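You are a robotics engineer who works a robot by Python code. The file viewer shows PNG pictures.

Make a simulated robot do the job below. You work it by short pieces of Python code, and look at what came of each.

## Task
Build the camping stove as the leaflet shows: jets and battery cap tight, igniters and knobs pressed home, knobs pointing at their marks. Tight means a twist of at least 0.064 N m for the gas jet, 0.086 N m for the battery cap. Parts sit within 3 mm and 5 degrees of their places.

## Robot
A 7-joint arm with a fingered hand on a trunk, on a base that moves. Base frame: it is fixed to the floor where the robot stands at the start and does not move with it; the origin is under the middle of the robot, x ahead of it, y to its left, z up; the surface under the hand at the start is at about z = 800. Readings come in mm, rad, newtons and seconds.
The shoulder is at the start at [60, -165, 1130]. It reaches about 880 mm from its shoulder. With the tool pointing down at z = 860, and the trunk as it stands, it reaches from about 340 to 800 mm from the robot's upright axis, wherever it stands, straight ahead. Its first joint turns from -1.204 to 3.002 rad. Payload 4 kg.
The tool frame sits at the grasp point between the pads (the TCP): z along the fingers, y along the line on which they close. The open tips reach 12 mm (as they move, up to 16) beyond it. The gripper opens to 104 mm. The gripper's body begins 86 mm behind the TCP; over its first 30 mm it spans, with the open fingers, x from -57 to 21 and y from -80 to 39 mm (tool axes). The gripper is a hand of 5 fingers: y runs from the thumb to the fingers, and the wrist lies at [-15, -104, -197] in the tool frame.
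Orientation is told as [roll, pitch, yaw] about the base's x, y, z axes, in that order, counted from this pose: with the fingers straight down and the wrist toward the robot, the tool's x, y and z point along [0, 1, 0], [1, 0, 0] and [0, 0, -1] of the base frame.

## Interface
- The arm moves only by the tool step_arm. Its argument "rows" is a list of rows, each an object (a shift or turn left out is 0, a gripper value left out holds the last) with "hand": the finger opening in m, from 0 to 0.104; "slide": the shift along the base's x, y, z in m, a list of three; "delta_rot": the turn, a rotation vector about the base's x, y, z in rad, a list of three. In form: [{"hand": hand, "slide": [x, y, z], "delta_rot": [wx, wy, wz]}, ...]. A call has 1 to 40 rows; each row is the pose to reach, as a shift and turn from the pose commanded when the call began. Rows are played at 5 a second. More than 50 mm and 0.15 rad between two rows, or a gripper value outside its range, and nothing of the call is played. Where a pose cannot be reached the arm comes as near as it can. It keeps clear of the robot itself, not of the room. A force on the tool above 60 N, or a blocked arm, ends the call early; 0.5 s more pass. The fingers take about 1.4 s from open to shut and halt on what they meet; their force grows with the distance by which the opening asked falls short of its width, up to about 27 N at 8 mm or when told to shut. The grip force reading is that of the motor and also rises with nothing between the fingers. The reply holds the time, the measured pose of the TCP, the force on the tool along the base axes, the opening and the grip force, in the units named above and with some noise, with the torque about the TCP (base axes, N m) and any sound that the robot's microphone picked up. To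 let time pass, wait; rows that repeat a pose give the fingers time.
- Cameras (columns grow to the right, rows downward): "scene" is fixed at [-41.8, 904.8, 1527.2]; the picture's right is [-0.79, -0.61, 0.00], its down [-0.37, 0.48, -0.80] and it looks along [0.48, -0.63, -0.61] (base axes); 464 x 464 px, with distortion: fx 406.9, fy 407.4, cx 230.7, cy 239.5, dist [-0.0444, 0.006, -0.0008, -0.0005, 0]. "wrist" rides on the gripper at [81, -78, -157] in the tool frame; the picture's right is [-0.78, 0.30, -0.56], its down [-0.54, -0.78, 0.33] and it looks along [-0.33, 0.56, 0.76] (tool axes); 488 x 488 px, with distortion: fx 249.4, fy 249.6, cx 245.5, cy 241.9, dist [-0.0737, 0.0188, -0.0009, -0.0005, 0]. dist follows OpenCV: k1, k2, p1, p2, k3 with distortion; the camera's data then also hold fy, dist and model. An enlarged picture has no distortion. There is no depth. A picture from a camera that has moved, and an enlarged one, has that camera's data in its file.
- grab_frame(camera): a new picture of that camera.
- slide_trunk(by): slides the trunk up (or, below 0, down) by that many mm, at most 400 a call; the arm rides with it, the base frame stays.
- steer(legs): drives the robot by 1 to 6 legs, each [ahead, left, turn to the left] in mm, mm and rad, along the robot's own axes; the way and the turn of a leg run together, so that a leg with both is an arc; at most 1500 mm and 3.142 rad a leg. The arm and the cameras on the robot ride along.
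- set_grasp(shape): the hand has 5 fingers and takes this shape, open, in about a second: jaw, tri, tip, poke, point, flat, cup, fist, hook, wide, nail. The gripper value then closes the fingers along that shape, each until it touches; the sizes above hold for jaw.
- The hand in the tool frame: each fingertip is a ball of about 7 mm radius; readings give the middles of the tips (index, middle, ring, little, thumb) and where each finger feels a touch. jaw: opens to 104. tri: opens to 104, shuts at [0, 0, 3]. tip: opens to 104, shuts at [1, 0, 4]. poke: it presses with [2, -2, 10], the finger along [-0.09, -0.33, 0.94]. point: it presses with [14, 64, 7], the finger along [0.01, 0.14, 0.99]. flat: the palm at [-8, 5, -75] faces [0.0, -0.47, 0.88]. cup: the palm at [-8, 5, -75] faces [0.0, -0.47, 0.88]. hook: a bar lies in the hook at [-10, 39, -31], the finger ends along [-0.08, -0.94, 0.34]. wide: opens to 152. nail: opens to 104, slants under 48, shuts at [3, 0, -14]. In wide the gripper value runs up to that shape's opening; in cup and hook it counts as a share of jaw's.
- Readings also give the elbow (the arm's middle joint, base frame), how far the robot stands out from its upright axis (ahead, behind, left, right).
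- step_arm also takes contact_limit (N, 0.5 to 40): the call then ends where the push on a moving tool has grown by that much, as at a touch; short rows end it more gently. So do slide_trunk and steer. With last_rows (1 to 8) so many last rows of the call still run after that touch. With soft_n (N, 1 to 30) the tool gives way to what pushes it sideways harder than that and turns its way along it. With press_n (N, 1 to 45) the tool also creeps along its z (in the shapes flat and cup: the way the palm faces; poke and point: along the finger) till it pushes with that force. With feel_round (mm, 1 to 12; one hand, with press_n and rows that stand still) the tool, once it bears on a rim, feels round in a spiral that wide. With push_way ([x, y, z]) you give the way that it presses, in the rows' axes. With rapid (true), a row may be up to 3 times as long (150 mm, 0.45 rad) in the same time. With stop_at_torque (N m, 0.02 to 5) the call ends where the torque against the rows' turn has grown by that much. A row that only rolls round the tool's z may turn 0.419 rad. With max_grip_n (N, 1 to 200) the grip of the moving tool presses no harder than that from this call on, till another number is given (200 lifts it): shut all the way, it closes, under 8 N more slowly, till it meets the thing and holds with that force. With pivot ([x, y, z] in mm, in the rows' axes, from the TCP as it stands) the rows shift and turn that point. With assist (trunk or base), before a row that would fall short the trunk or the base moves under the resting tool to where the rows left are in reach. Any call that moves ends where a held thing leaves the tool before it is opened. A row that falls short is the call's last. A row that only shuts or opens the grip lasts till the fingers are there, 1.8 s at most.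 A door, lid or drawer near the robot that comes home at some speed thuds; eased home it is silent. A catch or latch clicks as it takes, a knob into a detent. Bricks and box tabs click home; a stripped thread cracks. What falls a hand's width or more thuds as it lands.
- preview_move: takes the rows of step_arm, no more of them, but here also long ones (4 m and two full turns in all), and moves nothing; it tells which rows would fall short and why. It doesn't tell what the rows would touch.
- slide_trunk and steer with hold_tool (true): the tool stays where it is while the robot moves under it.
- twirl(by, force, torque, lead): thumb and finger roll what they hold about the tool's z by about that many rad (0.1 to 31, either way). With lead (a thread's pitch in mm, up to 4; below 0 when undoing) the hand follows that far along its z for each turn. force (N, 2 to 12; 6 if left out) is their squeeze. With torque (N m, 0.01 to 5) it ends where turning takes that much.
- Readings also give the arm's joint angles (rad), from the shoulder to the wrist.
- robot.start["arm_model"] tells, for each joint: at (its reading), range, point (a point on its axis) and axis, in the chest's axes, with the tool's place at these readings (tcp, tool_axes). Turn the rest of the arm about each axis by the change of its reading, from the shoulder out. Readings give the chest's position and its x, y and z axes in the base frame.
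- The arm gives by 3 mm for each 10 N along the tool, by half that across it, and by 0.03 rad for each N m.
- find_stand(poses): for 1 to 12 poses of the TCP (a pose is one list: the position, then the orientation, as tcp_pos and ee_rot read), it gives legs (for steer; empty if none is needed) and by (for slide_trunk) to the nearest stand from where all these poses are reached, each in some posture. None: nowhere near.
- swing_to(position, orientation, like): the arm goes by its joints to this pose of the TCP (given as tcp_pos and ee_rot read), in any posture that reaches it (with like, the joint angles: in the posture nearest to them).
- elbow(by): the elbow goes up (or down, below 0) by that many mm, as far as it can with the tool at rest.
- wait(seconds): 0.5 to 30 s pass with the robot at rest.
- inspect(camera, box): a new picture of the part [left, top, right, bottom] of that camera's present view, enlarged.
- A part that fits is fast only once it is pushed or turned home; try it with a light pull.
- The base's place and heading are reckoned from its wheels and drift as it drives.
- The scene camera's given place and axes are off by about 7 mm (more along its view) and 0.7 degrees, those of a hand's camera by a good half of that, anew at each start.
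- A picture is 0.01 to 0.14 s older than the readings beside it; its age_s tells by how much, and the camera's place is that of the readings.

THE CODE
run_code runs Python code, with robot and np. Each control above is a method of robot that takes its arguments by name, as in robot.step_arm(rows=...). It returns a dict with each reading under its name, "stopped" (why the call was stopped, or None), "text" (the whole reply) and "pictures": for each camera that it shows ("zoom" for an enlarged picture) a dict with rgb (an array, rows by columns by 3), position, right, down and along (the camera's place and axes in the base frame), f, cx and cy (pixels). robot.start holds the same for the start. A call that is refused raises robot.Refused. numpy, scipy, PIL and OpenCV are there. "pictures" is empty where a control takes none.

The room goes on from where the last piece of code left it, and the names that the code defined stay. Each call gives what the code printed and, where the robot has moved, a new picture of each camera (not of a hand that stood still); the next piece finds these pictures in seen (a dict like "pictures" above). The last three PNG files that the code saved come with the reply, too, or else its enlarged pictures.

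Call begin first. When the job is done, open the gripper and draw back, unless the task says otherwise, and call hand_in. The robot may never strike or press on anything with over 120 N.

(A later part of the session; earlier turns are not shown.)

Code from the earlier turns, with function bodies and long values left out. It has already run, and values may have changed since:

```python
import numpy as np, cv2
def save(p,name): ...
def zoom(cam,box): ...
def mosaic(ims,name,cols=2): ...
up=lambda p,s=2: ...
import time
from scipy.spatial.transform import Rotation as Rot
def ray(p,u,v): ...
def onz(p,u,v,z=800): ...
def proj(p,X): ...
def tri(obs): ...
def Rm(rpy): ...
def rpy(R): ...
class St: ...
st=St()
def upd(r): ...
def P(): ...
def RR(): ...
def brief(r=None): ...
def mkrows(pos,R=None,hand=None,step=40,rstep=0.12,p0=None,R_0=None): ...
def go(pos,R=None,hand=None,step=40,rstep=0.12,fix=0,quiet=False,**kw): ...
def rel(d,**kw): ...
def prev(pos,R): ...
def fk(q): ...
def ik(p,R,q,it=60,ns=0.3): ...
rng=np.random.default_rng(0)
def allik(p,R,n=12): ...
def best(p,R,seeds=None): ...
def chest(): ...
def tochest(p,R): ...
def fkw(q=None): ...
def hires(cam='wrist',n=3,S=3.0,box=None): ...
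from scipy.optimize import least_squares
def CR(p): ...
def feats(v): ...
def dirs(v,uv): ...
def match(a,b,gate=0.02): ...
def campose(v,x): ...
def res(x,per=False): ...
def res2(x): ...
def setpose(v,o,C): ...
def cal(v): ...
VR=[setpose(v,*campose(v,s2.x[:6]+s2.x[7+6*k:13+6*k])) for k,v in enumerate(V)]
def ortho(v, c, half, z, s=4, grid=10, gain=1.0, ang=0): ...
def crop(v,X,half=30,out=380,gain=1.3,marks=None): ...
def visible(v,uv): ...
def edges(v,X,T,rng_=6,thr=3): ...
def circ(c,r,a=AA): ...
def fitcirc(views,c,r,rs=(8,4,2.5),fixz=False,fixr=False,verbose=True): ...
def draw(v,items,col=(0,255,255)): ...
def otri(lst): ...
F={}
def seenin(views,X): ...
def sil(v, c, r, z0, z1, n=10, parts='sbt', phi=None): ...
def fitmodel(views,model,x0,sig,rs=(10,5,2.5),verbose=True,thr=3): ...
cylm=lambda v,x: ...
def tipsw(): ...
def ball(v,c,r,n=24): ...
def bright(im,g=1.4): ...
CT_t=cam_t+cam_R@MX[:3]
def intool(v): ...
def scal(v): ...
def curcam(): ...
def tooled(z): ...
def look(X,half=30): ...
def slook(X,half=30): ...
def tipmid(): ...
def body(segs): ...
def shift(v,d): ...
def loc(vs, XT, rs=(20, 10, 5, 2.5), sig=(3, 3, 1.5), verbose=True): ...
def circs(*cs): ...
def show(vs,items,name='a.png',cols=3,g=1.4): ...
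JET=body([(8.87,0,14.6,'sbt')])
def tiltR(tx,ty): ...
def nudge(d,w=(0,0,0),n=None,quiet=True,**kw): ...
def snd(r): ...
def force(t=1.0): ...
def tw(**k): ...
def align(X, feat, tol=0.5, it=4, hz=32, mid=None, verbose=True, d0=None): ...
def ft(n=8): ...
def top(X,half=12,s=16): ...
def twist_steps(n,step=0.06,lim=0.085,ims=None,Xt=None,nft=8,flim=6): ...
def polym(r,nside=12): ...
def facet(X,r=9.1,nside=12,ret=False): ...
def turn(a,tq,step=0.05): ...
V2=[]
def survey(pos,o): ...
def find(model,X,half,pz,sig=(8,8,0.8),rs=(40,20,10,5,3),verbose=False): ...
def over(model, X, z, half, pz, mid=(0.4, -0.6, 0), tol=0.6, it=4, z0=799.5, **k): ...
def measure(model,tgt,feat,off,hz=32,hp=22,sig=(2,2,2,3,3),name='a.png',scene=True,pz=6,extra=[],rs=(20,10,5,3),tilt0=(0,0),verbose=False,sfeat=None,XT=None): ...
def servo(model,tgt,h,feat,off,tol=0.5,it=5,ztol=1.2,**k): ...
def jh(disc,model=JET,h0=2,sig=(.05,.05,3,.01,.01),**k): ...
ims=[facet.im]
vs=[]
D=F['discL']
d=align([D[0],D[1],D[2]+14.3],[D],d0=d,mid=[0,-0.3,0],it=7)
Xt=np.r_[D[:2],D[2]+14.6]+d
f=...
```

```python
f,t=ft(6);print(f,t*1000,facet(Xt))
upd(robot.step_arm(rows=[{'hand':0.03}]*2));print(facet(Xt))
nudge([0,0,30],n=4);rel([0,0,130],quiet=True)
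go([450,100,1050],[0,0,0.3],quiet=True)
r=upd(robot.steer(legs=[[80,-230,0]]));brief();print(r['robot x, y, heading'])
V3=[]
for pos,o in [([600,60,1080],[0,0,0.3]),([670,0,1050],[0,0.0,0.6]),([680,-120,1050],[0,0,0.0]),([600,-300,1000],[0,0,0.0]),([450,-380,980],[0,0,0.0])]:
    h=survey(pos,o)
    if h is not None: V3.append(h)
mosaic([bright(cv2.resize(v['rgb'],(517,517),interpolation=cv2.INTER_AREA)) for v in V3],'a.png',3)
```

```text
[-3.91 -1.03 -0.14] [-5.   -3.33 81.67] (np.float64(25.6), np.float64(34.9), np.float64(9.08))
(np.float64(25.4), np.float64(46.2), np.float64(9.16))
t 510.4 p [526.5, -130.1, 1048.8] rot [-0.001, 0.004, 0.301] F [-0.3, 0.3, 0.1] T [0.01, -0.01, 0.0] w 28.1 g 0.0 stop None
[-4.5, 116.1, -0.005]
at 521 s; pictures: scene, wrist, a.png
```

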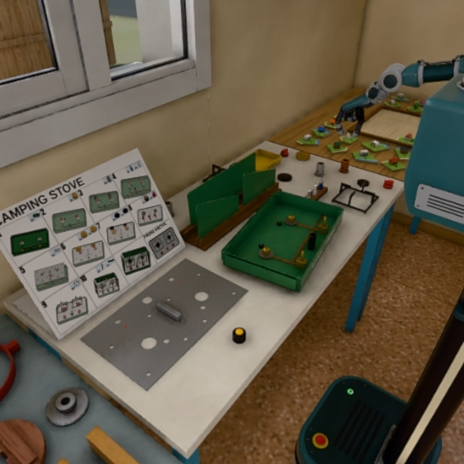

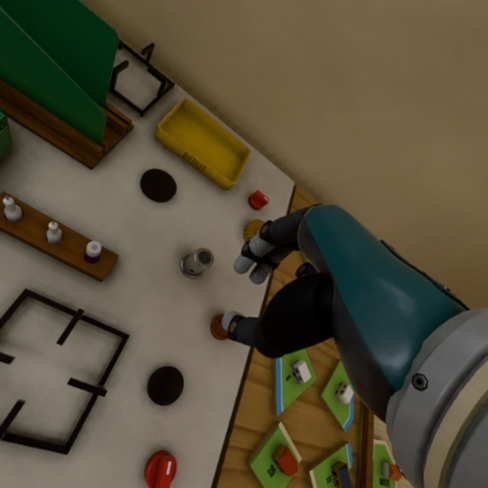

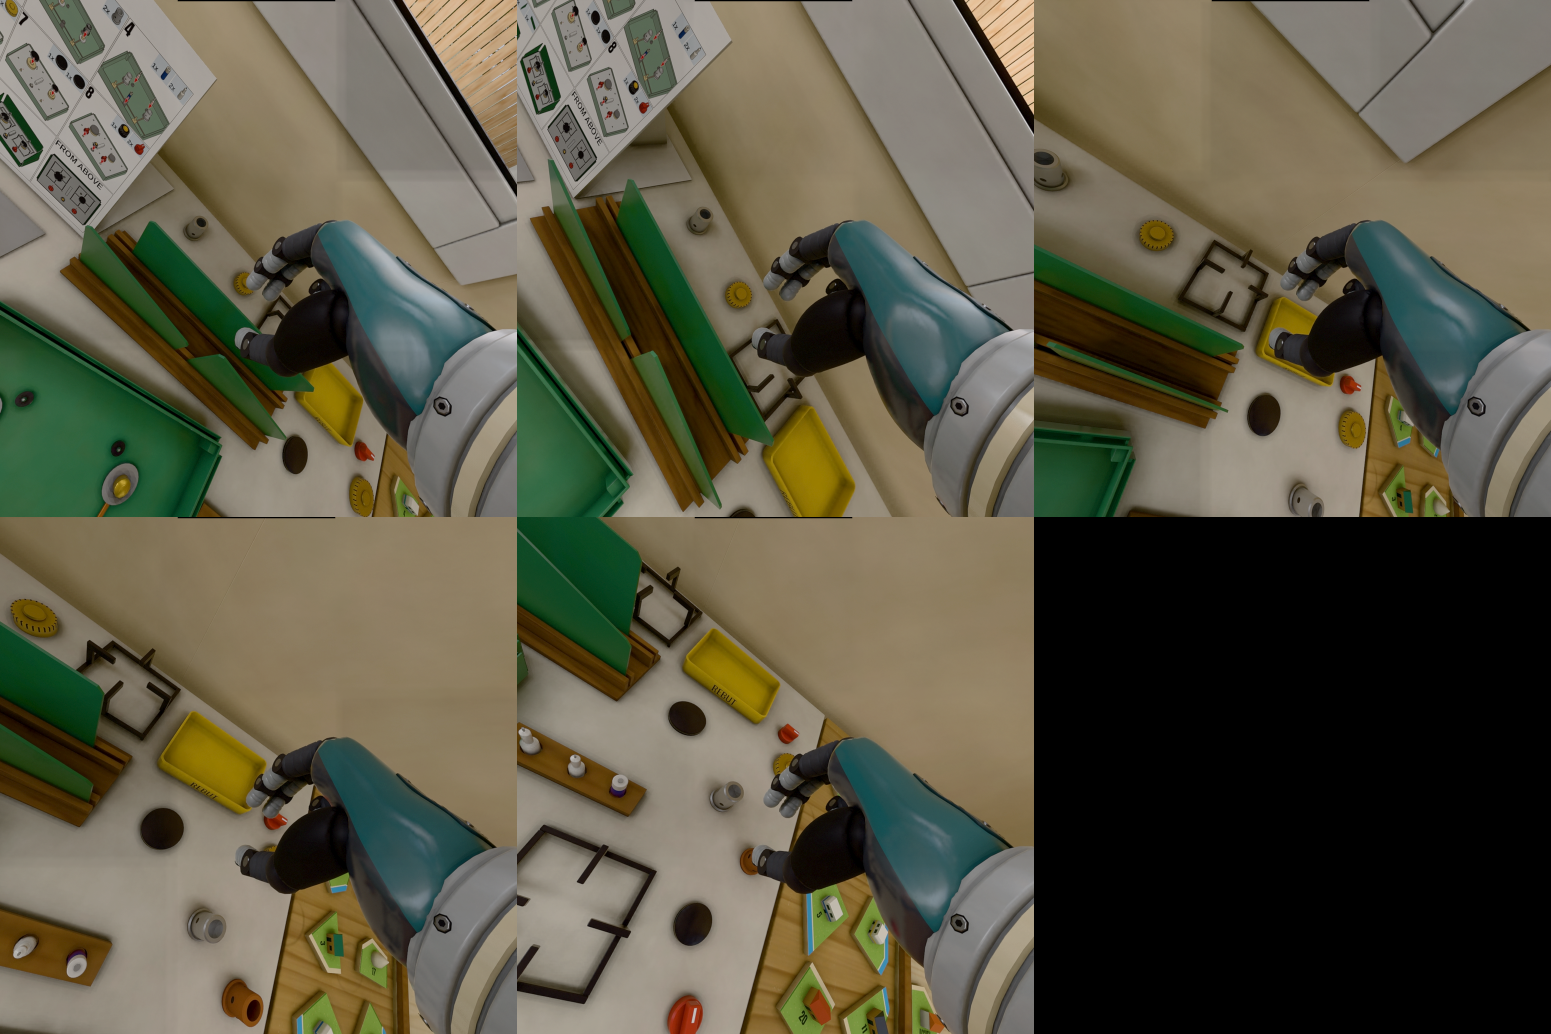

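```python
def tie(new,ref,sigb=(8,8,1,15)):
    A=ref+new;nr=len(ref);PMs={}
    for j in range(nr,len(A)):
        for i in range(j):
            a,b=match(A[i],A[j],0.05)
            if len(a)>=8:
                if len(a)>120: k=rng.choice(len(a),120,replace=False);a,b=a[k],b[k]
                PMs[i,j]=(a,b)
    c0=np.mean([v['position'] for v in new],0)
    def poses(x):
        ps=[(v['position'],CR(v)) for v in ref];Rz=Rot.from_rotvec([0,0,x[3]/1000]).as_matrix()
        for k,v in enumerate(new):
            o,C=campose(v,x[4+6*k:10+6*k]);ps.append((Rz@(o-c0)+c0+x[:3],Rz@C))
        return ps
    def rs_(x,fs):
        ps=poses(x);out=[]
        for (i,j),(a,b) in PMs.items():
            Aw=a@ps[i][1].T;Bw=b@ps[j][1].T;t=ps[j][0]-ps[i][0];t/=np.linalg.norm(t);n1=np.cross(t,Aw);n2=np.cross(t,Bw)
            out.append((n1*Bw).sum(1)/np.sqrt((n1**2).sum(1)+(n2**2).sum(1))*748)
        r=np.concatenate(out);rs_.r=r
        return np.r_[np.sign(r)*np.sqrt(2*np.log1p(r**2/(2*fs*fs)))*1.5,x[:4]/np.array(sigb),(x[4:].reshape(-1,6)/np.array([1,1,1,2.5,2.5,2.5])).ravel()]
    x=np.zeros(4+6*len(new))
    for fs in (5,1.5,0.5): x=least_squares(rs_,x,args=(fs,)).x
    rs_(x,.5);print({k:len(v[0]) for k,v in PMs.items()},np.median(np.abs(rs_.r)));print(x[:4]);print(x[4:].reshape(-1,6))
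    return [setpose(v,*p) for v,p in zip(new,poses(x)[nr:])]
V2R=tie(V2[:3],VR);V3R=tie(V3,VR+V2R)
ALL=VR+V2R+V3R
def m3(k,u,v): return (V3R[k],(u%517)*3+1,(v%517)*3+1)
for n,o in dict(window=[m3(0,463,285),m3(2,1406,162)],leafTR=[m3(0,216,79),m3(1,732,42)],leafBR=[m3(0,84,234),m3(1,575,196)],backL=[m3(0,151,222),m3(1,633,180)],backR=[m3(1,768,444),m3(2,1242,347),m3(3,102,686)],sideL=[m3(0,90,226),m3(1,551,161)],tubeB=[m3(0,199,223),m3(1,703,216),m3(2,1047,158)],tube1=[m3(3,211,927),m3(4,734,791),m3(2,1314,503)]).items(): print(n,*tri(o))
print(onz(*m3(2,1100,163)),onz(*m3(1,760,278)),onz(*m3(3,100,630)))
mosaic([ortho(V3R[1],[700,30],(190,290),800,s=2.6,grid=20,gain=1.5)],'a.png',1)
```

```text
{(0, 9): 116, (1, 9): 57, (2, 9): 120, (3, 9): 53, (4, 9): 120, (5, 9): 79, (6, 9): 25, (7, 9): 10, (8, 9): 14, (0, 10): 37, (1, 10): 71, (2, 10): 120, (3, 10): 66, (4, 10): 44, (5, 10): 43, (7, 10): 20, (8, 10): 10, (9, 10): 120, (0, 11): 66, (1, 11): 16, (2, 11): 120, (3, 11): 76, (4, 11): 120, (5, 11): 39, (9, 11): 120, (10, 11): 120} 0.26784343443135383
[ 0.14  4.29  2.17 -1.52]
[[ 1.57  0.19 -0.07 -6.91 -8.19 -2.8 ]
 [-0.49 -0.01 -1.06 -3.35 -8.03  2.38]
 [-0.32 -1.17 -0.74 -5.48 -4.94 -2.05]]
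{(0, 12): 120, (1, 12): 120, (2, 12): 117, (3, 12): 8, (4, 12): 120, (5, 12): 120, (6, 12): 17, (9, 12): 87, (10, 12): 36, (11, 12): 57, (0, 13): 120, (1, 13): 120, (2, 13): 120, (4, 13): 120, (5, 13): 120, (9, 13): 70, (10, 13): 13, (11, 13): 52, (12, 13): 120, (0, 14): 29, (6, 14): 23, (8, 14): 13, (12, 14): 21, (13, 14): 27, (0, 15): 20, (6, 15): 17, (8, 15): 68, (12, 15): 15, (13, 15): 16, (14, 15): 40, (0, 16): 15, (4, 16): 11, (6, 16): 14, (7, 16): 9, (8, 16): 34, (12, 16): 12, (14, 16): 21, (15, 16): 27} 0.17465300476794657
[ 0.68  0.05  0.27 -1.61]
[[-0.33  0.67 -0.74  1.18  1.13  2.14]
 [-1.35 -0.51 -1.03  0.37  1.61  0.33]
 [-0.9  -2.06  1.26 -1.56  1.75  4.67]
 [ 0.36 -0.28 -0.63 -0.08 -2.41  1.89]
 [ 1.9   0.92  1.08  5.57 -1.96  2.02]]
window [ 861.75 -159.25 1115.43] [0.33289657988040433, 0.3328965798804596]
leafTR [ 776.97  259.45 1062.15] [0.11314936183115878, 0.11314936183104703]
leafBR [631.25 267.47 790.92] [2.162045946817525, 2.1620459468172277]
backL [665.11 196.54 927.59] [1.4179401529170685, 1.4179401529171631]
backR [ 665.1  -136.84  937.26] [4.882640569840923, 0.7427962116793332, 4.15603485478399]
sideL [601.48 225.29 934.35] [0.7793846164693947, 0.7793846164693445]
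tubeB [787.79 171.14 830.53] [1.4849558799269447, 3.451985166122921, 4.747950212766805]
tube1 [ 534.23 -372.51  836.23] [4.114336724299203, 2.28899304924885, 2.249737265060449]
[846.86 145.76 800.  ] [850.57  25.8  800.  ] [845.71 -29.81 800.  ]
at 521 s; pictures: a.png
```

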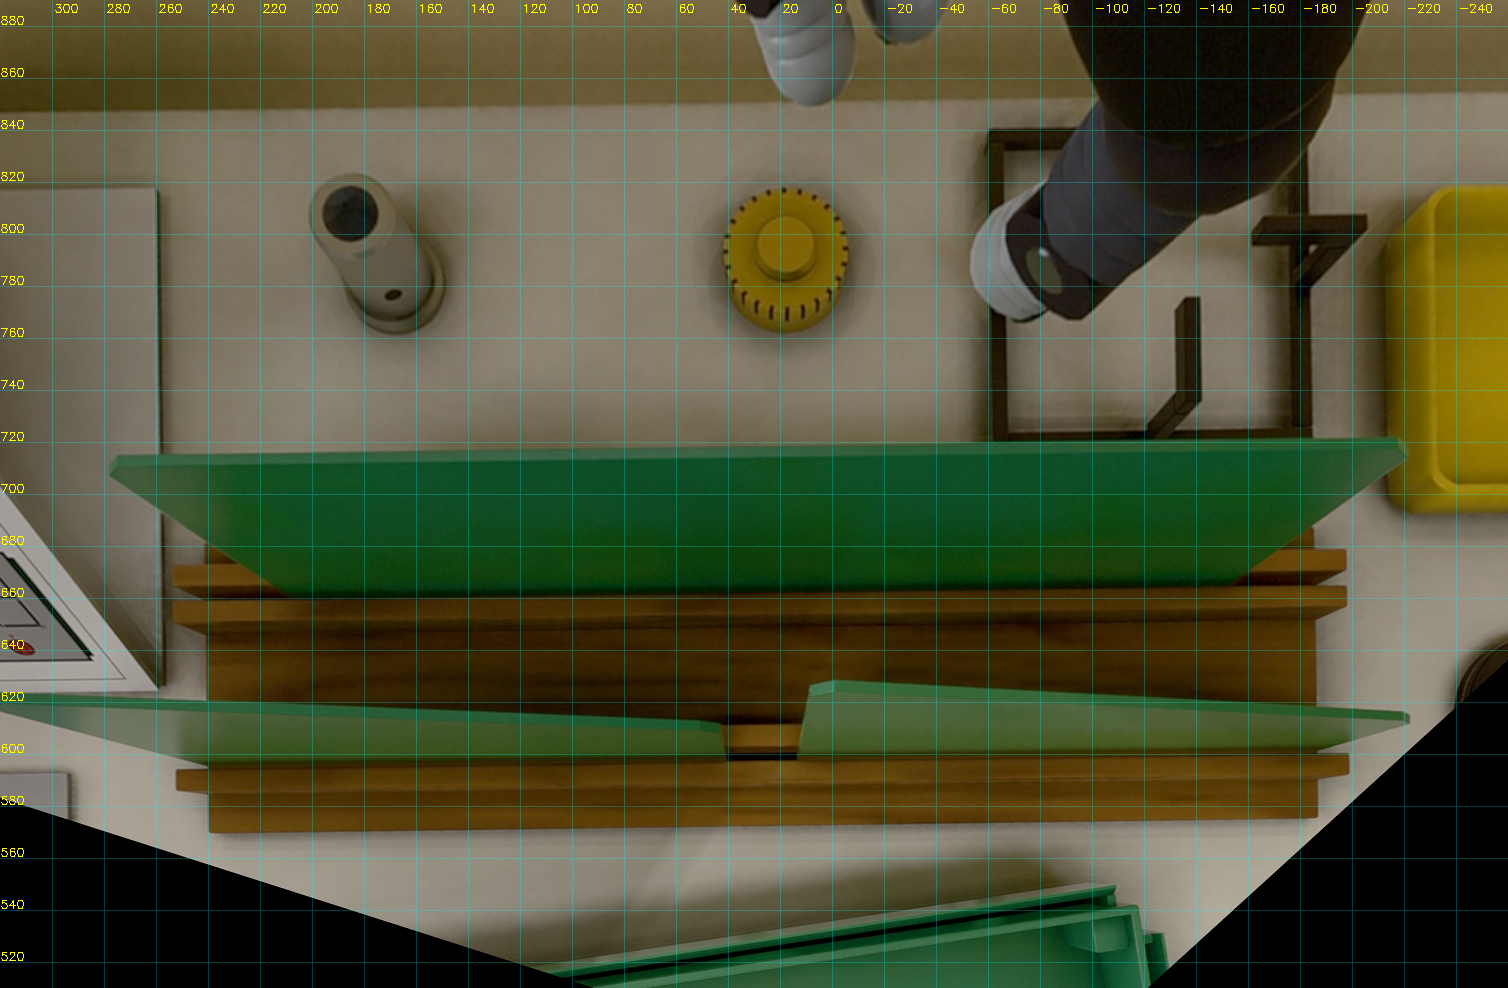

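```python
c,C=chest();print(c)
sv=scal(zoom('scene',[264,60,464,260]));sv2=scal(zoom('scene',[264,200,464,400]))
pts=[c+[x,y,z] for x in (0,100,) for y in (0,100,) for z in (-500,-400,-300,-200)]
def lab(v,pts,labs):
    im=bright(v['rgb']).copy()
    for p,l in zip(pts,labs):
        u=proj(v,p);cv2.circle(im,(int(u[0]),int(u[1])),2,(255,255,0),-1);cv2.putText(im,l,(int(u[0])+3,int(u[1])),0,0.33,(255,255,0),1)
    return im
labs=['%d,%d,%d'%tuple(np.round(p-c)) for p in pts]
sv3=slook(P()+[-40,20,130],130)
tp_=[P()+RR()@np.array(a) for a in ([0,0,0],CT_t,[-15,-104,-197])]
mosaic([lab(sv,pts,labs),lab(sv2,pts,labs),lab(sv3,tp_,['tcp','cam','wrist'])],'a.png',3)
# tube shape
tube_m=lambda v,x: body([(x[3],0,x[4],'sb'),(x[5],x[4]+4,x[6],'st')])(v,x[:3])
vs=[VR[0],V3R[2],V3R[3],V3R[4],slook([528,-370,820],40)]
xt=fitmodel(vs,tube_m,[528,-370,800,19.5,4,15.5,43],[5,5,1,2,2,2,4],rs=(15,8,4,2.5))
vb=[V3R[0],V3R[1],V3R[2]]
xtb=fitmodel(vb,tube_m,np.r_[782,168,xt[2:]],[5,5,1,.5,.5,.5,1],rs=(10,6,4,2.5))
show([crop(v,xt[:3]+[0,0,22],40,gain=1) for v in vs]+[crop(v,xtb[:3]+[0,0,22],40,gain=1) for v in vb],lambda v:[tube_m(v,xt)[0],tube_m(v,xtb)[0]],'b.png',4)
```

```text
[  -0.6  110.3 1253.4]
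[ 530.78 -370.85  800.15   16.61    4.02   14.76   45.57] n 339 med 0.74
[780.09 167.66 795.16  15.99   4.02  14.84  43.47] n 165 med 0.43
at 521 s; pictures: a.png, b.png
```

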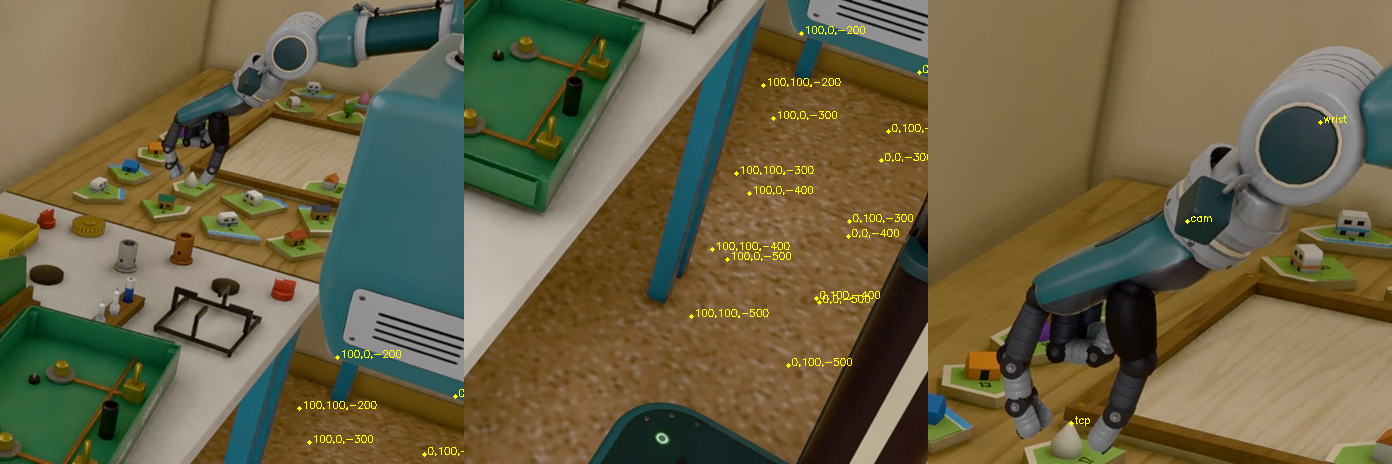

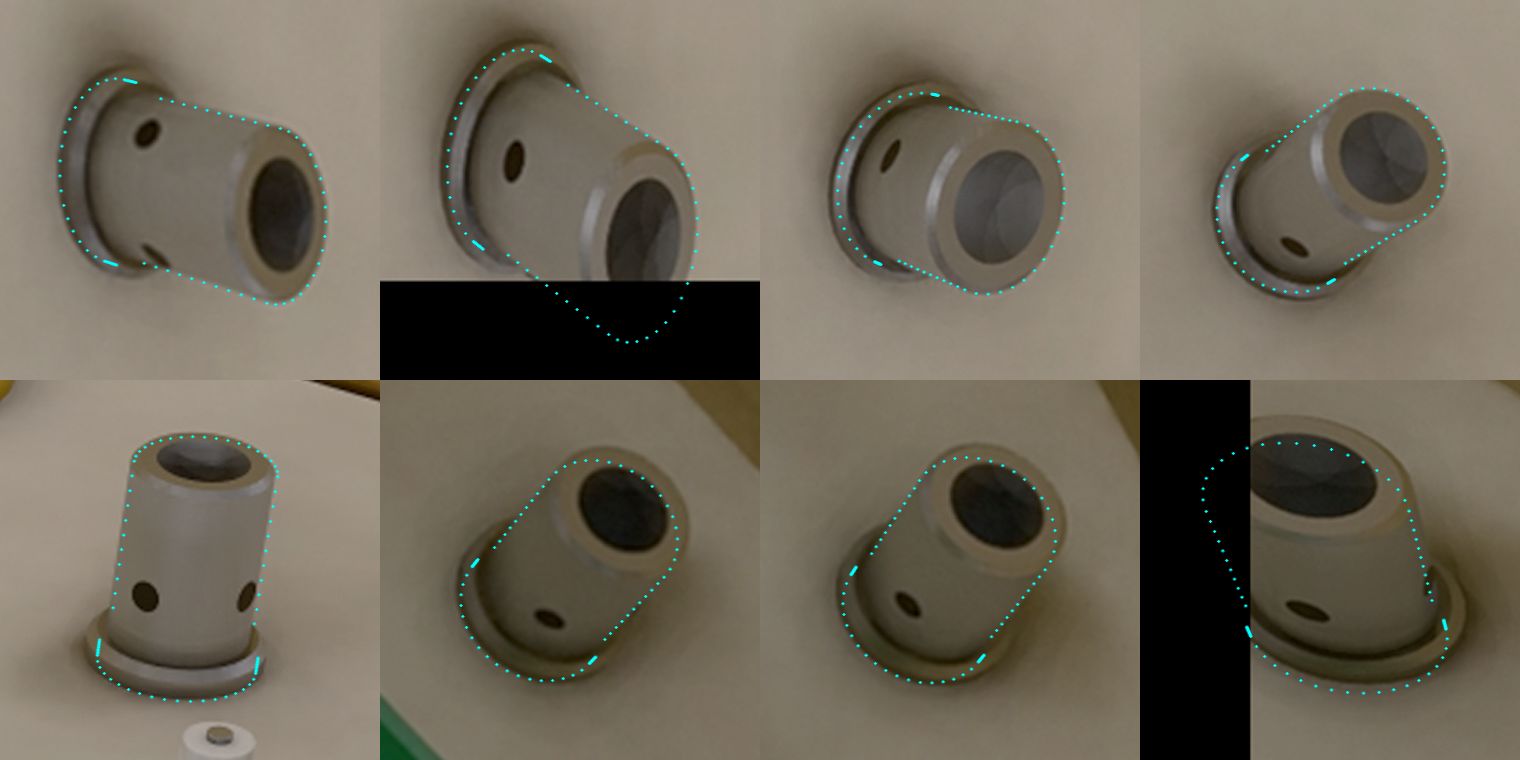

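```python
c1=fitcirc(vs,[530.8,-370.8,846.5],9.6,rs=(6,4,2.5));c2=fitcirc(vb,[783,168.5,846],9.6,rs=(10,6,4,2.5))
def revo(segs=(),rings=()):
    b=body(segs) if segs else None
    def m(v,x):
        R=tiltR(*np.radians(x[3:5])) if len(x)>3 else np.eye(3);X=[];T=[]
        if b: a,t=b(v,x);X.append(a);T.append(t)
        for r,z in rings:
            a,t=circ([0,0,z],r);X.append(a@R.T+x[:3]);T.append(t@R.T)
        return np.vstack(X),np.vstack(T)
    return m
HT=c1[2]-800.15
TUBE=revo([(14.76,9,HT-1,'st'),(18.3,0.7,4,'sb')],[(c1[3],HT)])
xt=fitmodel(vs,TUBE,[530.8,-370.8,800],[3,3,2],rs=(6,4,2.5));xtb=fitmodel(vb,TUBE,np.r_[c2[:2],c2[2]-HT],[3,3,2],rs=(6,4,2.5))
show([crop(v,xt[:3]+[0,0,22],40,gain=1) for v in vs]+[crop(v,xtb[:3]+[0,0,22],40,gain=1) for v in vb],lambda v:[TUBE(v,xt)[0],TUBE(v,xtb)[0]],'b.png',4)
upd(robot.step_arm(rows=[{'hand':0.052}]*2))
go([xt[0],xt[1],900],[0,0,0.0],fix=1)
X=find(TUBE,np.r_[xt[:2],800],45,22,rs=(40,20,10,5,3));print(X,find.q,st.r['joint angles'])
save({'rgb':find.im},'a.png')
```

```text
[ 530.93 -370.5   847.44    9.59] n 223 med 0.43
[780.08 167.59 846.2    9.5 ] n 106 med 0.12
[ 530.89 -370.2   800.37] n 559 med 0.53
[780.03 167.66 798.86] n 258 med 0.26
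t 524.1 p [531.7, -371.7, 899.7] rot [-0.006, -0.005, 0.003] F [0.4, -0.2, 0.5] T [-0.01, 0.01, 0.0] w 49.0 g 0.0 stop None
[ 529.73 -373.33  801.11] 0.875 [1.038, 1.388, -1.421, 1.457, 1.422, -0.539, 0.129]
at 525 s; pictures: scene, wrist, b.png, a.png
```

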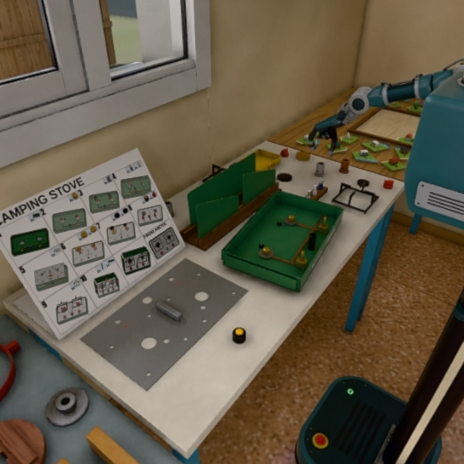

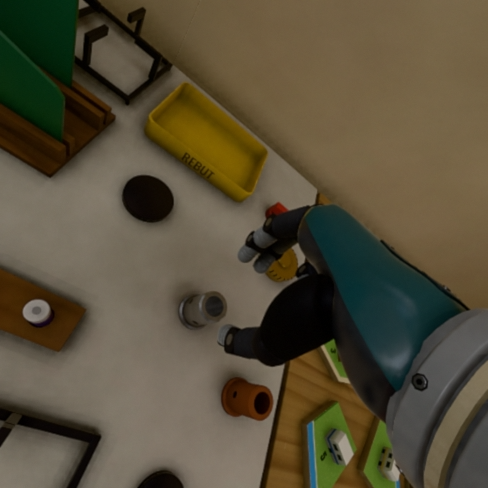

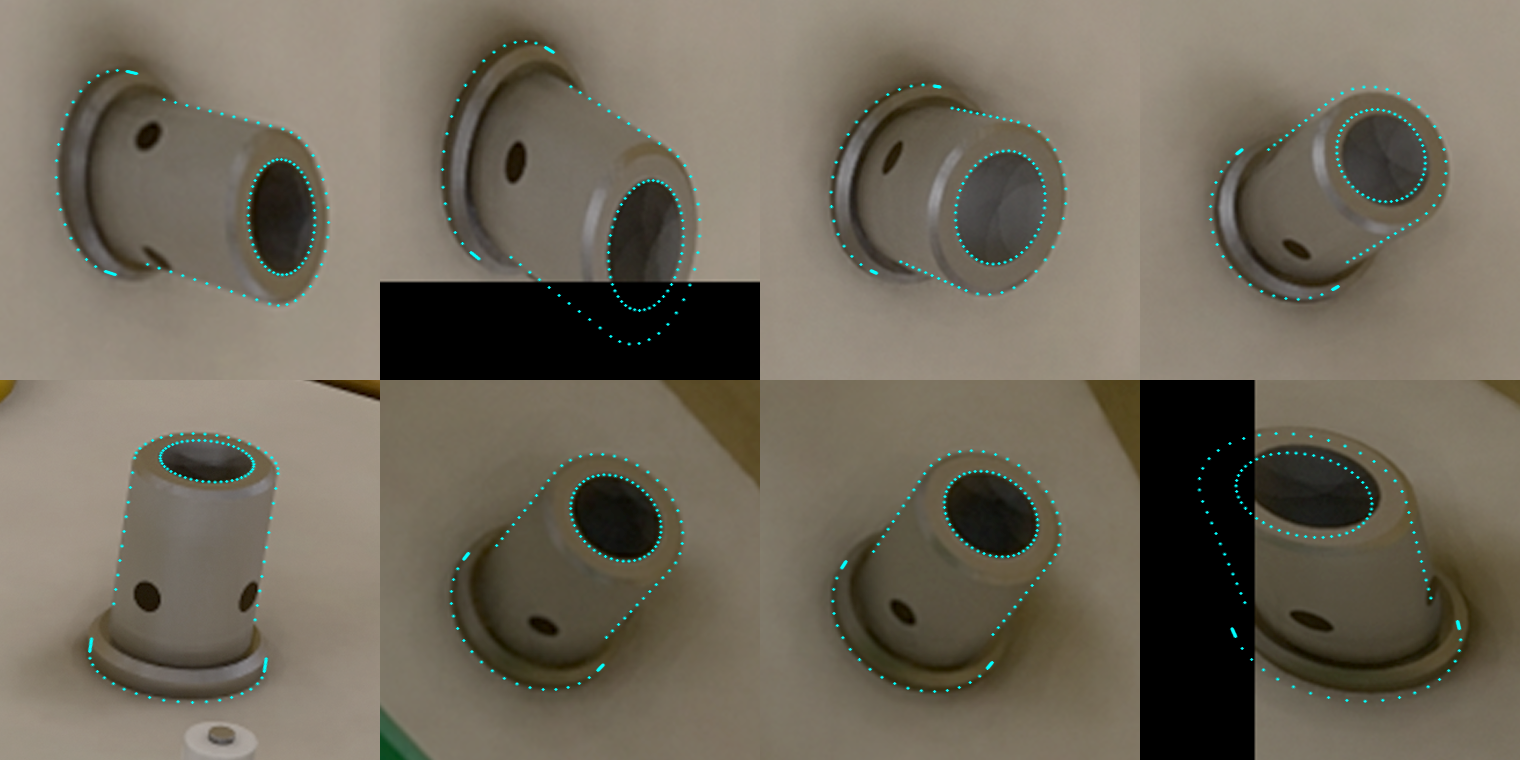

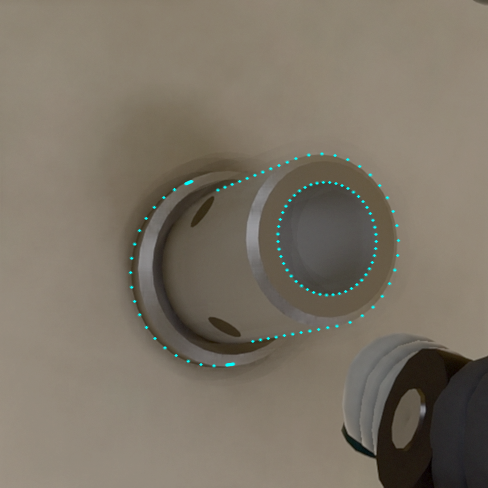

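```python
TM=(0,0,0)
X=over(TUBE,X,62,40,22,mid=TM,tol=1.2,z0=800.6);X=over(TUBE,X,38,40,22,mid=TM,z0=800.6,tol=0.8)
upd(robot.step_arm(rows=[{'hand':0.036}]));r=upd(robot.step_arm(rows=[{'hand':0.0}]*2,max_grip_n=10));force(1);print(st.r.get('touch'),st.r['gripper_force'],st.r['width'],st.r['mean force'])
im0=bright(look(P()+[0,0,-15],45)['rgb'])
nudge([0,0,24]);rel([0,0,100],quiet=True)
D=F['discR']
go([D[0],D[1],955],[0,0,0.5],quiet=True)
go([D[0],D[1],895],[0,0,0.5],fix=1)
zd=look(D[:3],40);st.d=loc([zd],circs(D),rs=(60,30,15,8,4,2.5),sig=(8,8,1.5))
xp,o,d=measure(TUBE,D,[D],[0,0,38],hp=40,pz=22,sfeat=[.35,.3,0],verbose=True)
```

```text
part [ 533.69 -376.59  800.06] q 0.35 e [  1.89  -4.79 -37.54]
  part [ 534.02 -374.91  800.28] q 0.44 e [ 0.02 -0.41  0.98]
  part [ 533.98 -374.87  800.28] q 0.42 e [ -0.02  -0.27 -23.12]
  part [ 533.45 -376.53  798.76] q 0.32 e [ 1.65 -0.03 -0.44]
  part [ 533.41 -376.45  798.91] q 0.39 e [-0.19 -0.55 -0.89]
[[7.9, 13.8, 4.5], [-6.7, 11.9, 4.4], None, None, [0.9, -14.2, 2.6]] 8.8 22.1 [0.05, -0.11, -0.12]
t 539.9 p [446.7, -25.0, 893.6] rot [-0.003, -0.001, 0.498] F [-1.0, 0.2, -1.3] T [-0.03, 0.0, 0.0] w 20.6 g 10.4 stop None
    ['touch: [[7.7, 14.0, 4.1], [-6.6, 11.9, 2.3], -, -, [1.0, -14.0, 3.0]]']
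[-0.82 -1.72 -2.64] n 35 med 0.24
[ 0.23 -0.1  -0.56] n 32 med 0.24
[447.76 -20.19 858.39   0.82  -3.65] n 134 med 0.7
  part - target [ 0.84  3.59 41.66] tilt [ 0.82 -3.65] in tool [ 2.38  1.83 38.4 ] d [-0.6  -1.83 -3.2 ] F [0.11, 0.05, -0.43]
at 540 s; pictures: scene, wrist, a.png
```

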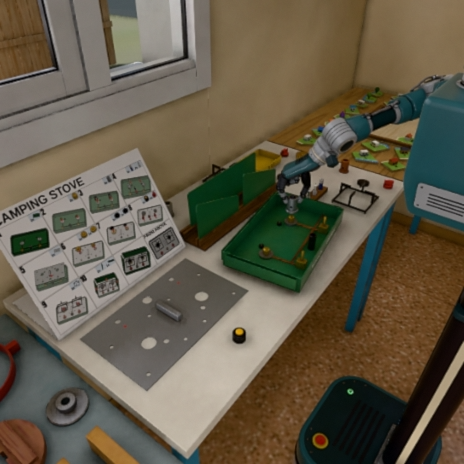

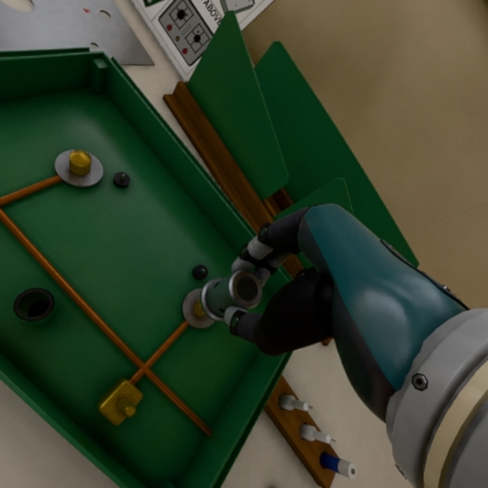

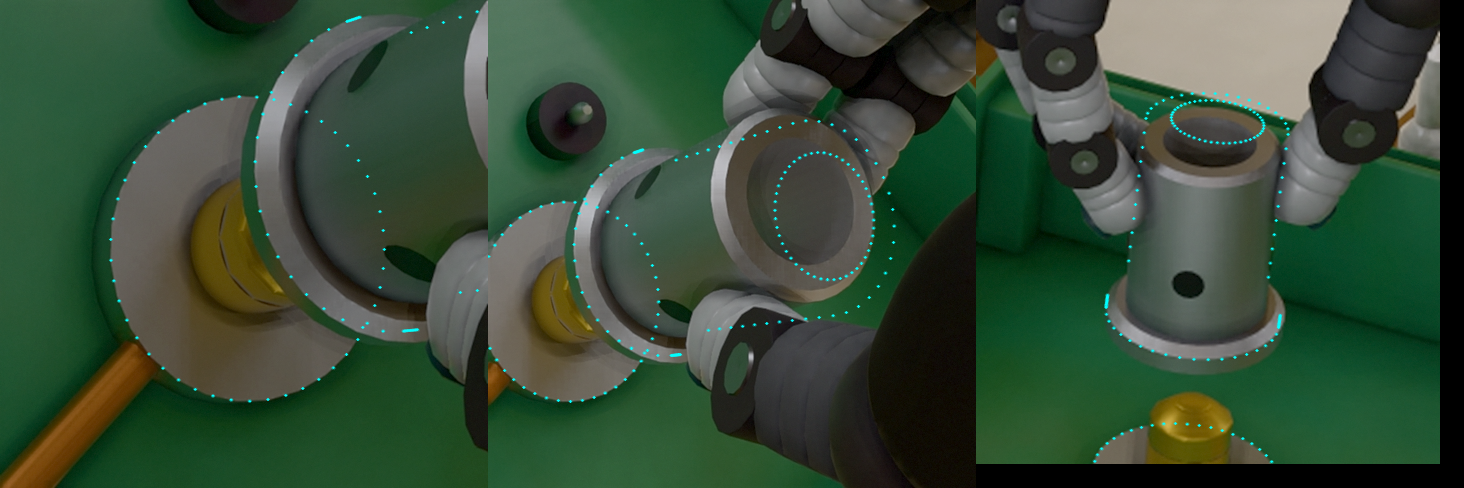

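```python
def gradmaps(v,sg):
    key=('g',round(sg,1),id(v['rgb']))
    if key not in GC:
        if len(GC)>40: GC.clear()
        im=cv2.GaussianBlur(255*(v['rgb'].astype(np.float32)/255)**0.7,(0,0),0.9)
        gx=cv2.Sobel(im,cv2.CV_32F,1,0)/8;gy=cv2.Sobel(im,cv2.CV_32F,0,1)/8
        Ms=[]
        for a in np.arange(8)*np.pi/8:
            c,s=np.cos(a),np.sin(a)
            m=np.linalg.norm(gx*c+gy*s,axis=-1)-np.linalg.norm(-gx*s+gy*c,axis=-1)
            m=np.clip(m-0.7,0,None);m=m/(m+3)
            k=int(2*round(sg)+1);m=cv2.GaussianBlur(cv2.dilate(m,np.ones((k,k),np.uint8)),(0,0),sg*0.8)
            Ms.append(m)
        GC[key]=(np.array(Ms),v['rgb'])
    return GC[key][0]
GC={}
def score(v,X,T,offs,sg):
    M=gradmaps(v,sg);h,w=M.shape[1:]
    uv=proj(v,X);t=proj(v,X+0.2*T)-uv;a=(np.round((np.arctan2(t[:,1],t[:,0])+np.pi/2)/(np.pi/8)).astype(int))%8
    U=proj(v,(X[None]+offs[:,None]).reshape(-1,3)).reshape(len(offs),len(X),2)
    ok=(U[...,0]>0)&(U[...,0]<w-1)&(U[...,1]>0)&(U[...,1]<h-1)
    Ui=np.round(U).astype(int);Ui[~ok]=0
    return (M[a[None],Ui[...,1],Ui[...,0]]*ok).mean(1)
def coarse(views,model,x0,rad=(8,8,1),step=0.7,tilts=((0,0),),sig=None):
    x0=np.array(x0,float)
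    g=[np.arange(-r,r+1e-6,step) if r>=step else np.zeros(1) for r in rad];offs=np.stack(np.meshgrid(*g),-1).reshape(-1,3)
    pen=0.04*((offs/np.maximum(np.array(rad),1e-3))**2).sum(1)
    b=(-9,None)
    for t in tilts:
        x=x0.copy()
        if len(x)>3: x[3:3+len(t)]+=np.array(t)[:len(x)-3]
        s=0
        for v in views:
            X,T=model(v,x);sg=max(1,0.5*step*v['f']/np.dot(x[:3]-v['position'],v['along']));s=s+score(v,X,T,offs,sg)/len(views)
        s=s-pen*0.5-0.0004*np.sum(np.square(t));k=s.argmax()
        if s[k]>b[0]: x[:3]+=offs[k];b=(s[k],x)
    return b[1]
def qual(v,model,x):
    ok,e,n=edges(v,*model(v,x),3,2);return np.mean(ok&(np.abs(((proj(v,model(v,x)[0])-e)*n).sum(1))<1.8))
def find(model,X,half,pz,sig=(3,3,0.8),rs=(6,4,3),rad=(9,9,1.4),verbose=False):
    upd(robot.wait(seconds=0.5))
    v=look(np.array(X[:3])+[0,0,pz],half);x=coarse([v],model,X,rad);x=fitmodel([v],model,x,sig,rs=rs,verbose=verbose)
    find.im=draw(dict(v,rgb=bright(v['rgb'])),[model(v,x)[0]]);find.q=qual(v,model,x);find.v=v
    return x
def over(model,X,z,half,pz,mid=(0.4,-0.6,0),tol=0.6,it=4,z0=800.3,qmin=0.5,**k):
    X=np.array(X,float)
    for i in range(it):
        X=find(model,np.r_[X[:2],z0,X[3:]],half,pz,**k);e=X[:3]+[0,0,z]-(P()+RR()@np.array(mid))
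        print('  part',X,'q %.2f'%find.q,'e',e)
        if find.q<qmin: save({'rgb':find.im},'a.png');raise RuntimeError('poor fit')
        if np.linalg.norm(e[:2])<tol and abs(e[2])<1.5*tol: break
        if i<it-1: nudge(e)
    return X
TG=[(a,b) for a in (-4,-2,0,2,4) for b in (-4,-2,0,2,4)]
def measure(model,tgt,feat,off,hz=32,hp=22,sig=(2,2,2,3,3),name='a.png',scene=True,pz=6,extra=[],rs=(6,4,3),tilt0=(0,0),verbose=False,sfeat=None,XT=None,rad=(2.1,2.1,2.1),tilts=((0,0),),drad=(3,3,1.4)):
    upd(robot.wait(seconds=0.5))
    XT=circs(*feat) if XT is None else XT;bot=P()+RR()@np.array(off)
    zd=shift(look(XT[0].mean(0)+st.d,hz),-st.d);zp=look(bot+[0,0,pz],hp)
    c0=XT[0].mean(0);fm=lambda v,x:(XT[0]+x-c0,XT[1])
    x=coarse([zd],fm,c0,drad);x=fitmodel([zd],fm,x,(2,2,1.2),rs=(6,4,2.5),verbose=verbose);qd=qual(zd,fm,x)
    zd=shift(zd,c0-x);d=st.d+x-c0;st.d=d;zp=shift(zp,-d);vs=[zp]
    if scene:
        sp=slook(bot-d+[0,0,pz-4],max(hz+4,hp+8))
        ds=loc([sp],XT,sig=(1,1,.01),verbose=verbose,rs=(6,4,2.5)) if sfeat is None else np.array(sfeat)
        sp=shift(sp,-ds);vs.append(sp)
    x=coarse(vs,model,np.r_[bot-d,tilt0],rad,tilts=tilts)
    xp=fitmodel(vs,model,x,sig,rs=rs,verbose=verbose)
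    o=RR().T@(xp[:3]-P()+d);measure.q=[round(qd,2)]+[round(qual(v,model,xp),2) for v in vs];measure.vs=[zd]+vs
    print('  part - target',xp[:3]-np.array(tgt[:3]),'tilt',xp[3:],'in tool',o,'d',d,'F',st.r['mean force'],'q',np.array(measure.q))
    show([zd]+vs,lambda v:[XT[0]]+extra+[model(v,xp)[0]],name)
    return xp,o,d
def servo(model,tgt,h,feat,off,tol=0.5,it=5,ztol=1.2,qmin=0.3,**k):
    for i in range(it):
        xp,off,d=measure(model,tgt,feat,off,**k);e=np.array(tgt[:3])+[0,0,h]-xp[:3];k['tilt0']=xp[3:]
        if min(measure.q)<qmin: raise RuntimeError('poor fit')
        if np.linalg.norm(e[:2])<tol and abs(e[2])<ztol: break
        if i<it-1: nudge(e*[0.85,0.85,1] if np.linalg.norm(e[:2])<2 else e)
    return xp,off
t=time.time()
xp,o,d=measure(TUBE,D,[D],[0,0,38],hp=40,pz=22,sfeat=[.35,.3,0],rad=(5,5,4),tilts=TG);print(time.time()-t)
```

```text
part - target [ 0.52  3.04 38.88] tilt [0.49 1.64] in tool [ 2.05  1.19 41.2 ] d [-0.58 -1.78 -3.12] F [-0.01, 0.03, -0.38] q [0.73 0.53 0.88]
7.743562698364258
at 541 s; pictures: scene, wrist, a.png
```

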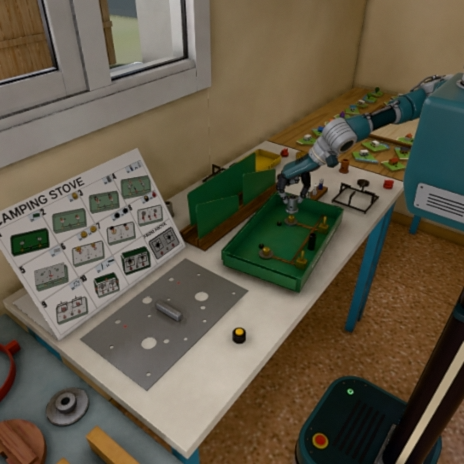

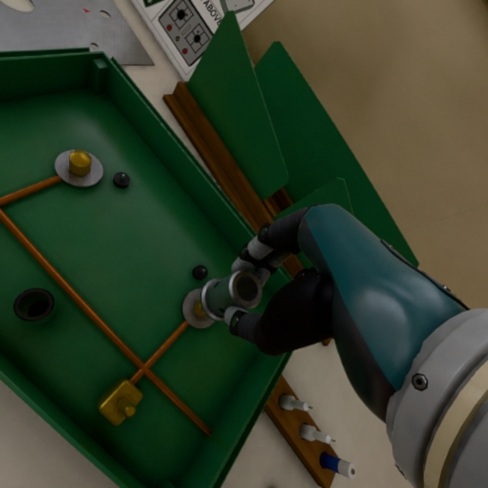

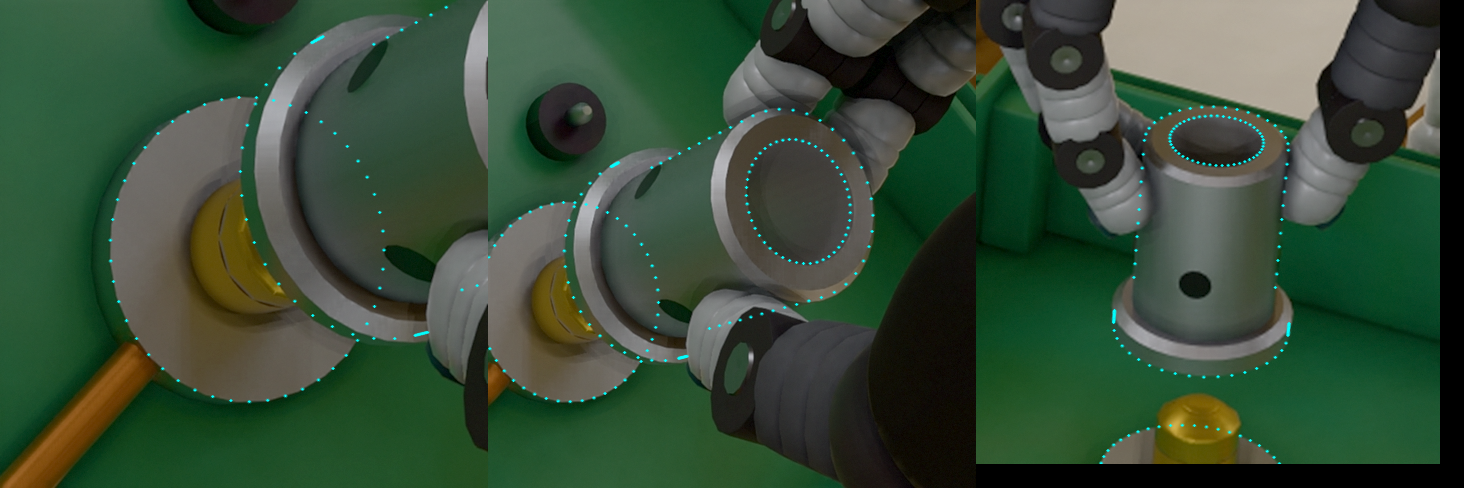

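```python
def level(xp,o):
    w=np.radians([xp[4],-xp[3],0]);r_=RR()@np.array(o);nudge(r_-Rot.from_rotvec(w).apply(r_),w)
level(xp,o)
KT=dict(hp=40,pz=22,sfeat=[.35,.3,0])
xp,o=servo(TUBE,D,23,[D],o,tol=0.6,**KT)
r=nudge([0,0,-25],n=13,contact_limit=4,quiet=False)
xp,o,d=measure(TUBE,D,[D],o,**KT)
```

```text
part - target [-0.34  3.67 39.58] tilt [-1.02 -0.6 ] in tool [ 2.83  1.29 40.43] d [ 0.83 -1.4  -1.87] F [-0.18, -0.03, -0.67] q [0.65 0.62 0.84]
  part - target [-0.59 -0.47 23.52] tilt [-1.09 -0.61] in tool [ 2.8   1.35 40.36] d [-1.46 -0.96 -2.35] F [-0.04, -0.24, -0.73] q [0.62 0.63 0.85]
  part - target [-0.16  1.06 22.92] tilt [-0.1  -0.96] in tool [ 3.01  1.47 40.75] d [ 0.02 -1.53 -2.33] F [-0.07, 0.09, -0.37] q [0.69 0.47 0.88]
  part - target [-0.61  0.96 23.19] tilt [ 0.51 -1.34] in tool [ 3.29  1.05 40.26] d [-0.04 -1.4  -2.12] F [0.04, -0.13, -0.61] q [0.73 0.62 0.89]
  part - target [-0.34 -0.69 23.51] tilt [ 0.47 -1.32] in tool [ 3.35  1.02 40.07] d [-1.27 -0.72 -1.24] F [-0.52, -0.15, -0.4] q [0.65 0.66 0.86]
t 549.7 p [447.0, -27.2, 853.3] rot [0.012, -0.021, 0.502] F [0.0, 0.4, 1.8] T [-0.03, 0.0, 0.03] w 22.3 g 10.0 stop None
  part - target [ 0.02 -0.13 -1.34] tilt [ 0.26 -0.47] in tool [ 2.85  0.89 40.21] d [-0.09  0.42 -2.24] F [-0.3, 0.85, 2.2] q [0.62 0.56 0.84]
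at 550 s; pictures: scene, wrist, a.png
```

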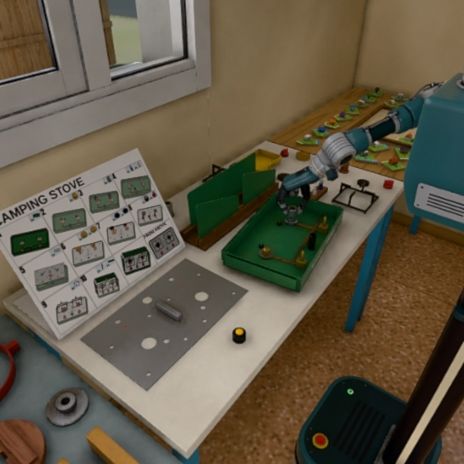

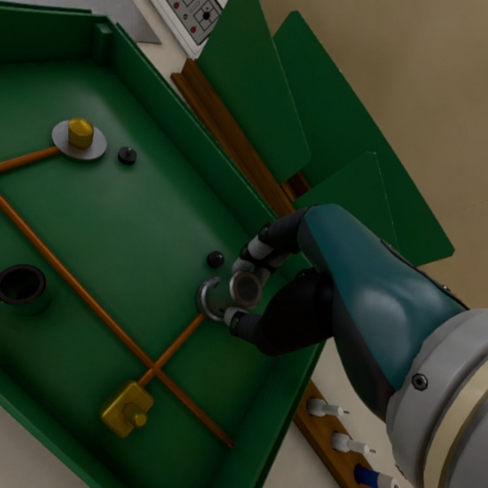

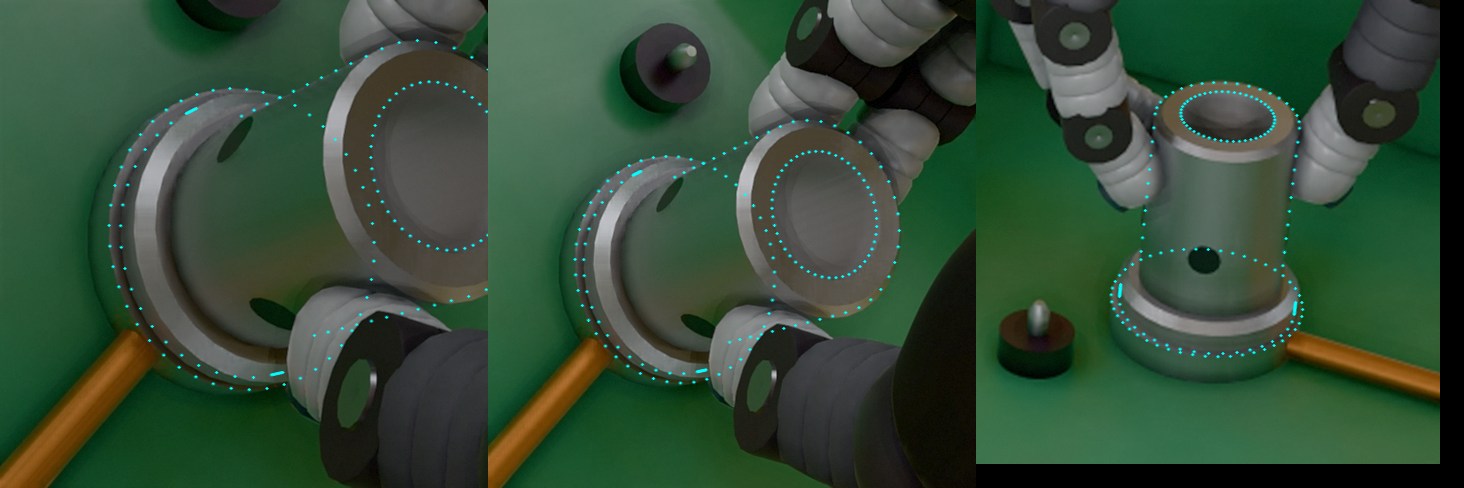

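```python
upd(robot.step_arm(rows=[{'hand':0.036},{'hand':0.05}]));nudge([0,0,32],n=4);rel([0,0,130],quiet=True)
go([480,0,1040],[0,0,0.8],quiet=True)
def drive(x,y,h=0.0,**k):
    bx,by,bh=st.r['robot x, y, heading'];d=np.array([x-bx,y-by]);c,s=np.cos(bh),np.sin(bh)
    r=upd(robot.steer(legs=[[float(c*d[0]+s*d[1]),float(-s*d[0]+c*d[1]),float(h-bh)]],**k));snd(r);print('base',r['robot x, y, heading'],r['stopped'],r['tcp_pos']);return r
drive(120,200)
r=upd(robot.slide_trunk(by=-50));brief()
for z in (1000,838): print(prev([780,168,z],[0,0,1.0]).split('\n')[0],best(*tochest([780,168,z],Rm([0,0,1.0]))))
sv=slook(F['discR'][:3]+[0,0,20],40);print(fitmodel([sv],TUBE,F['discR'][:3]+[.35,.3,-1],[.3,.3,2],rs=(6,4,3))-F['discR'][:3]);save(sv,'a.png')
```

```text
base [125.2, 196.0, 0.007] None [607.9, 88.5, 1037.1]
t 559.1 p [608.5, 88.0, 987.7] rot [0.001, 0.0, 0.811] F [-0.5, -0.9, 0.2] T [0.0, -0.01, -0.02] w 49.1 g 0.0 stop None
every row is in reach (array([ 1.41,  0.55, -1.33,  1.3 ,  1.58, -1.06, -0.31]), np.float64(0.9482429088282873), array([ 355.2 , -323.21,  -41.48]))
every row is in reach (array([ 1.19,  0.49, -1.43,  1.14,  1.56, -0.8 , -0.47]), np.float64(0.8908679020263988), array([ 346.95, -304.26, -110.67]))
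[447.23 -23.42 815.72] n 113 med 0.43
[ 0.31  0.36 -1.01]
at 559 s; pictures: scene, wrist, a.png
```

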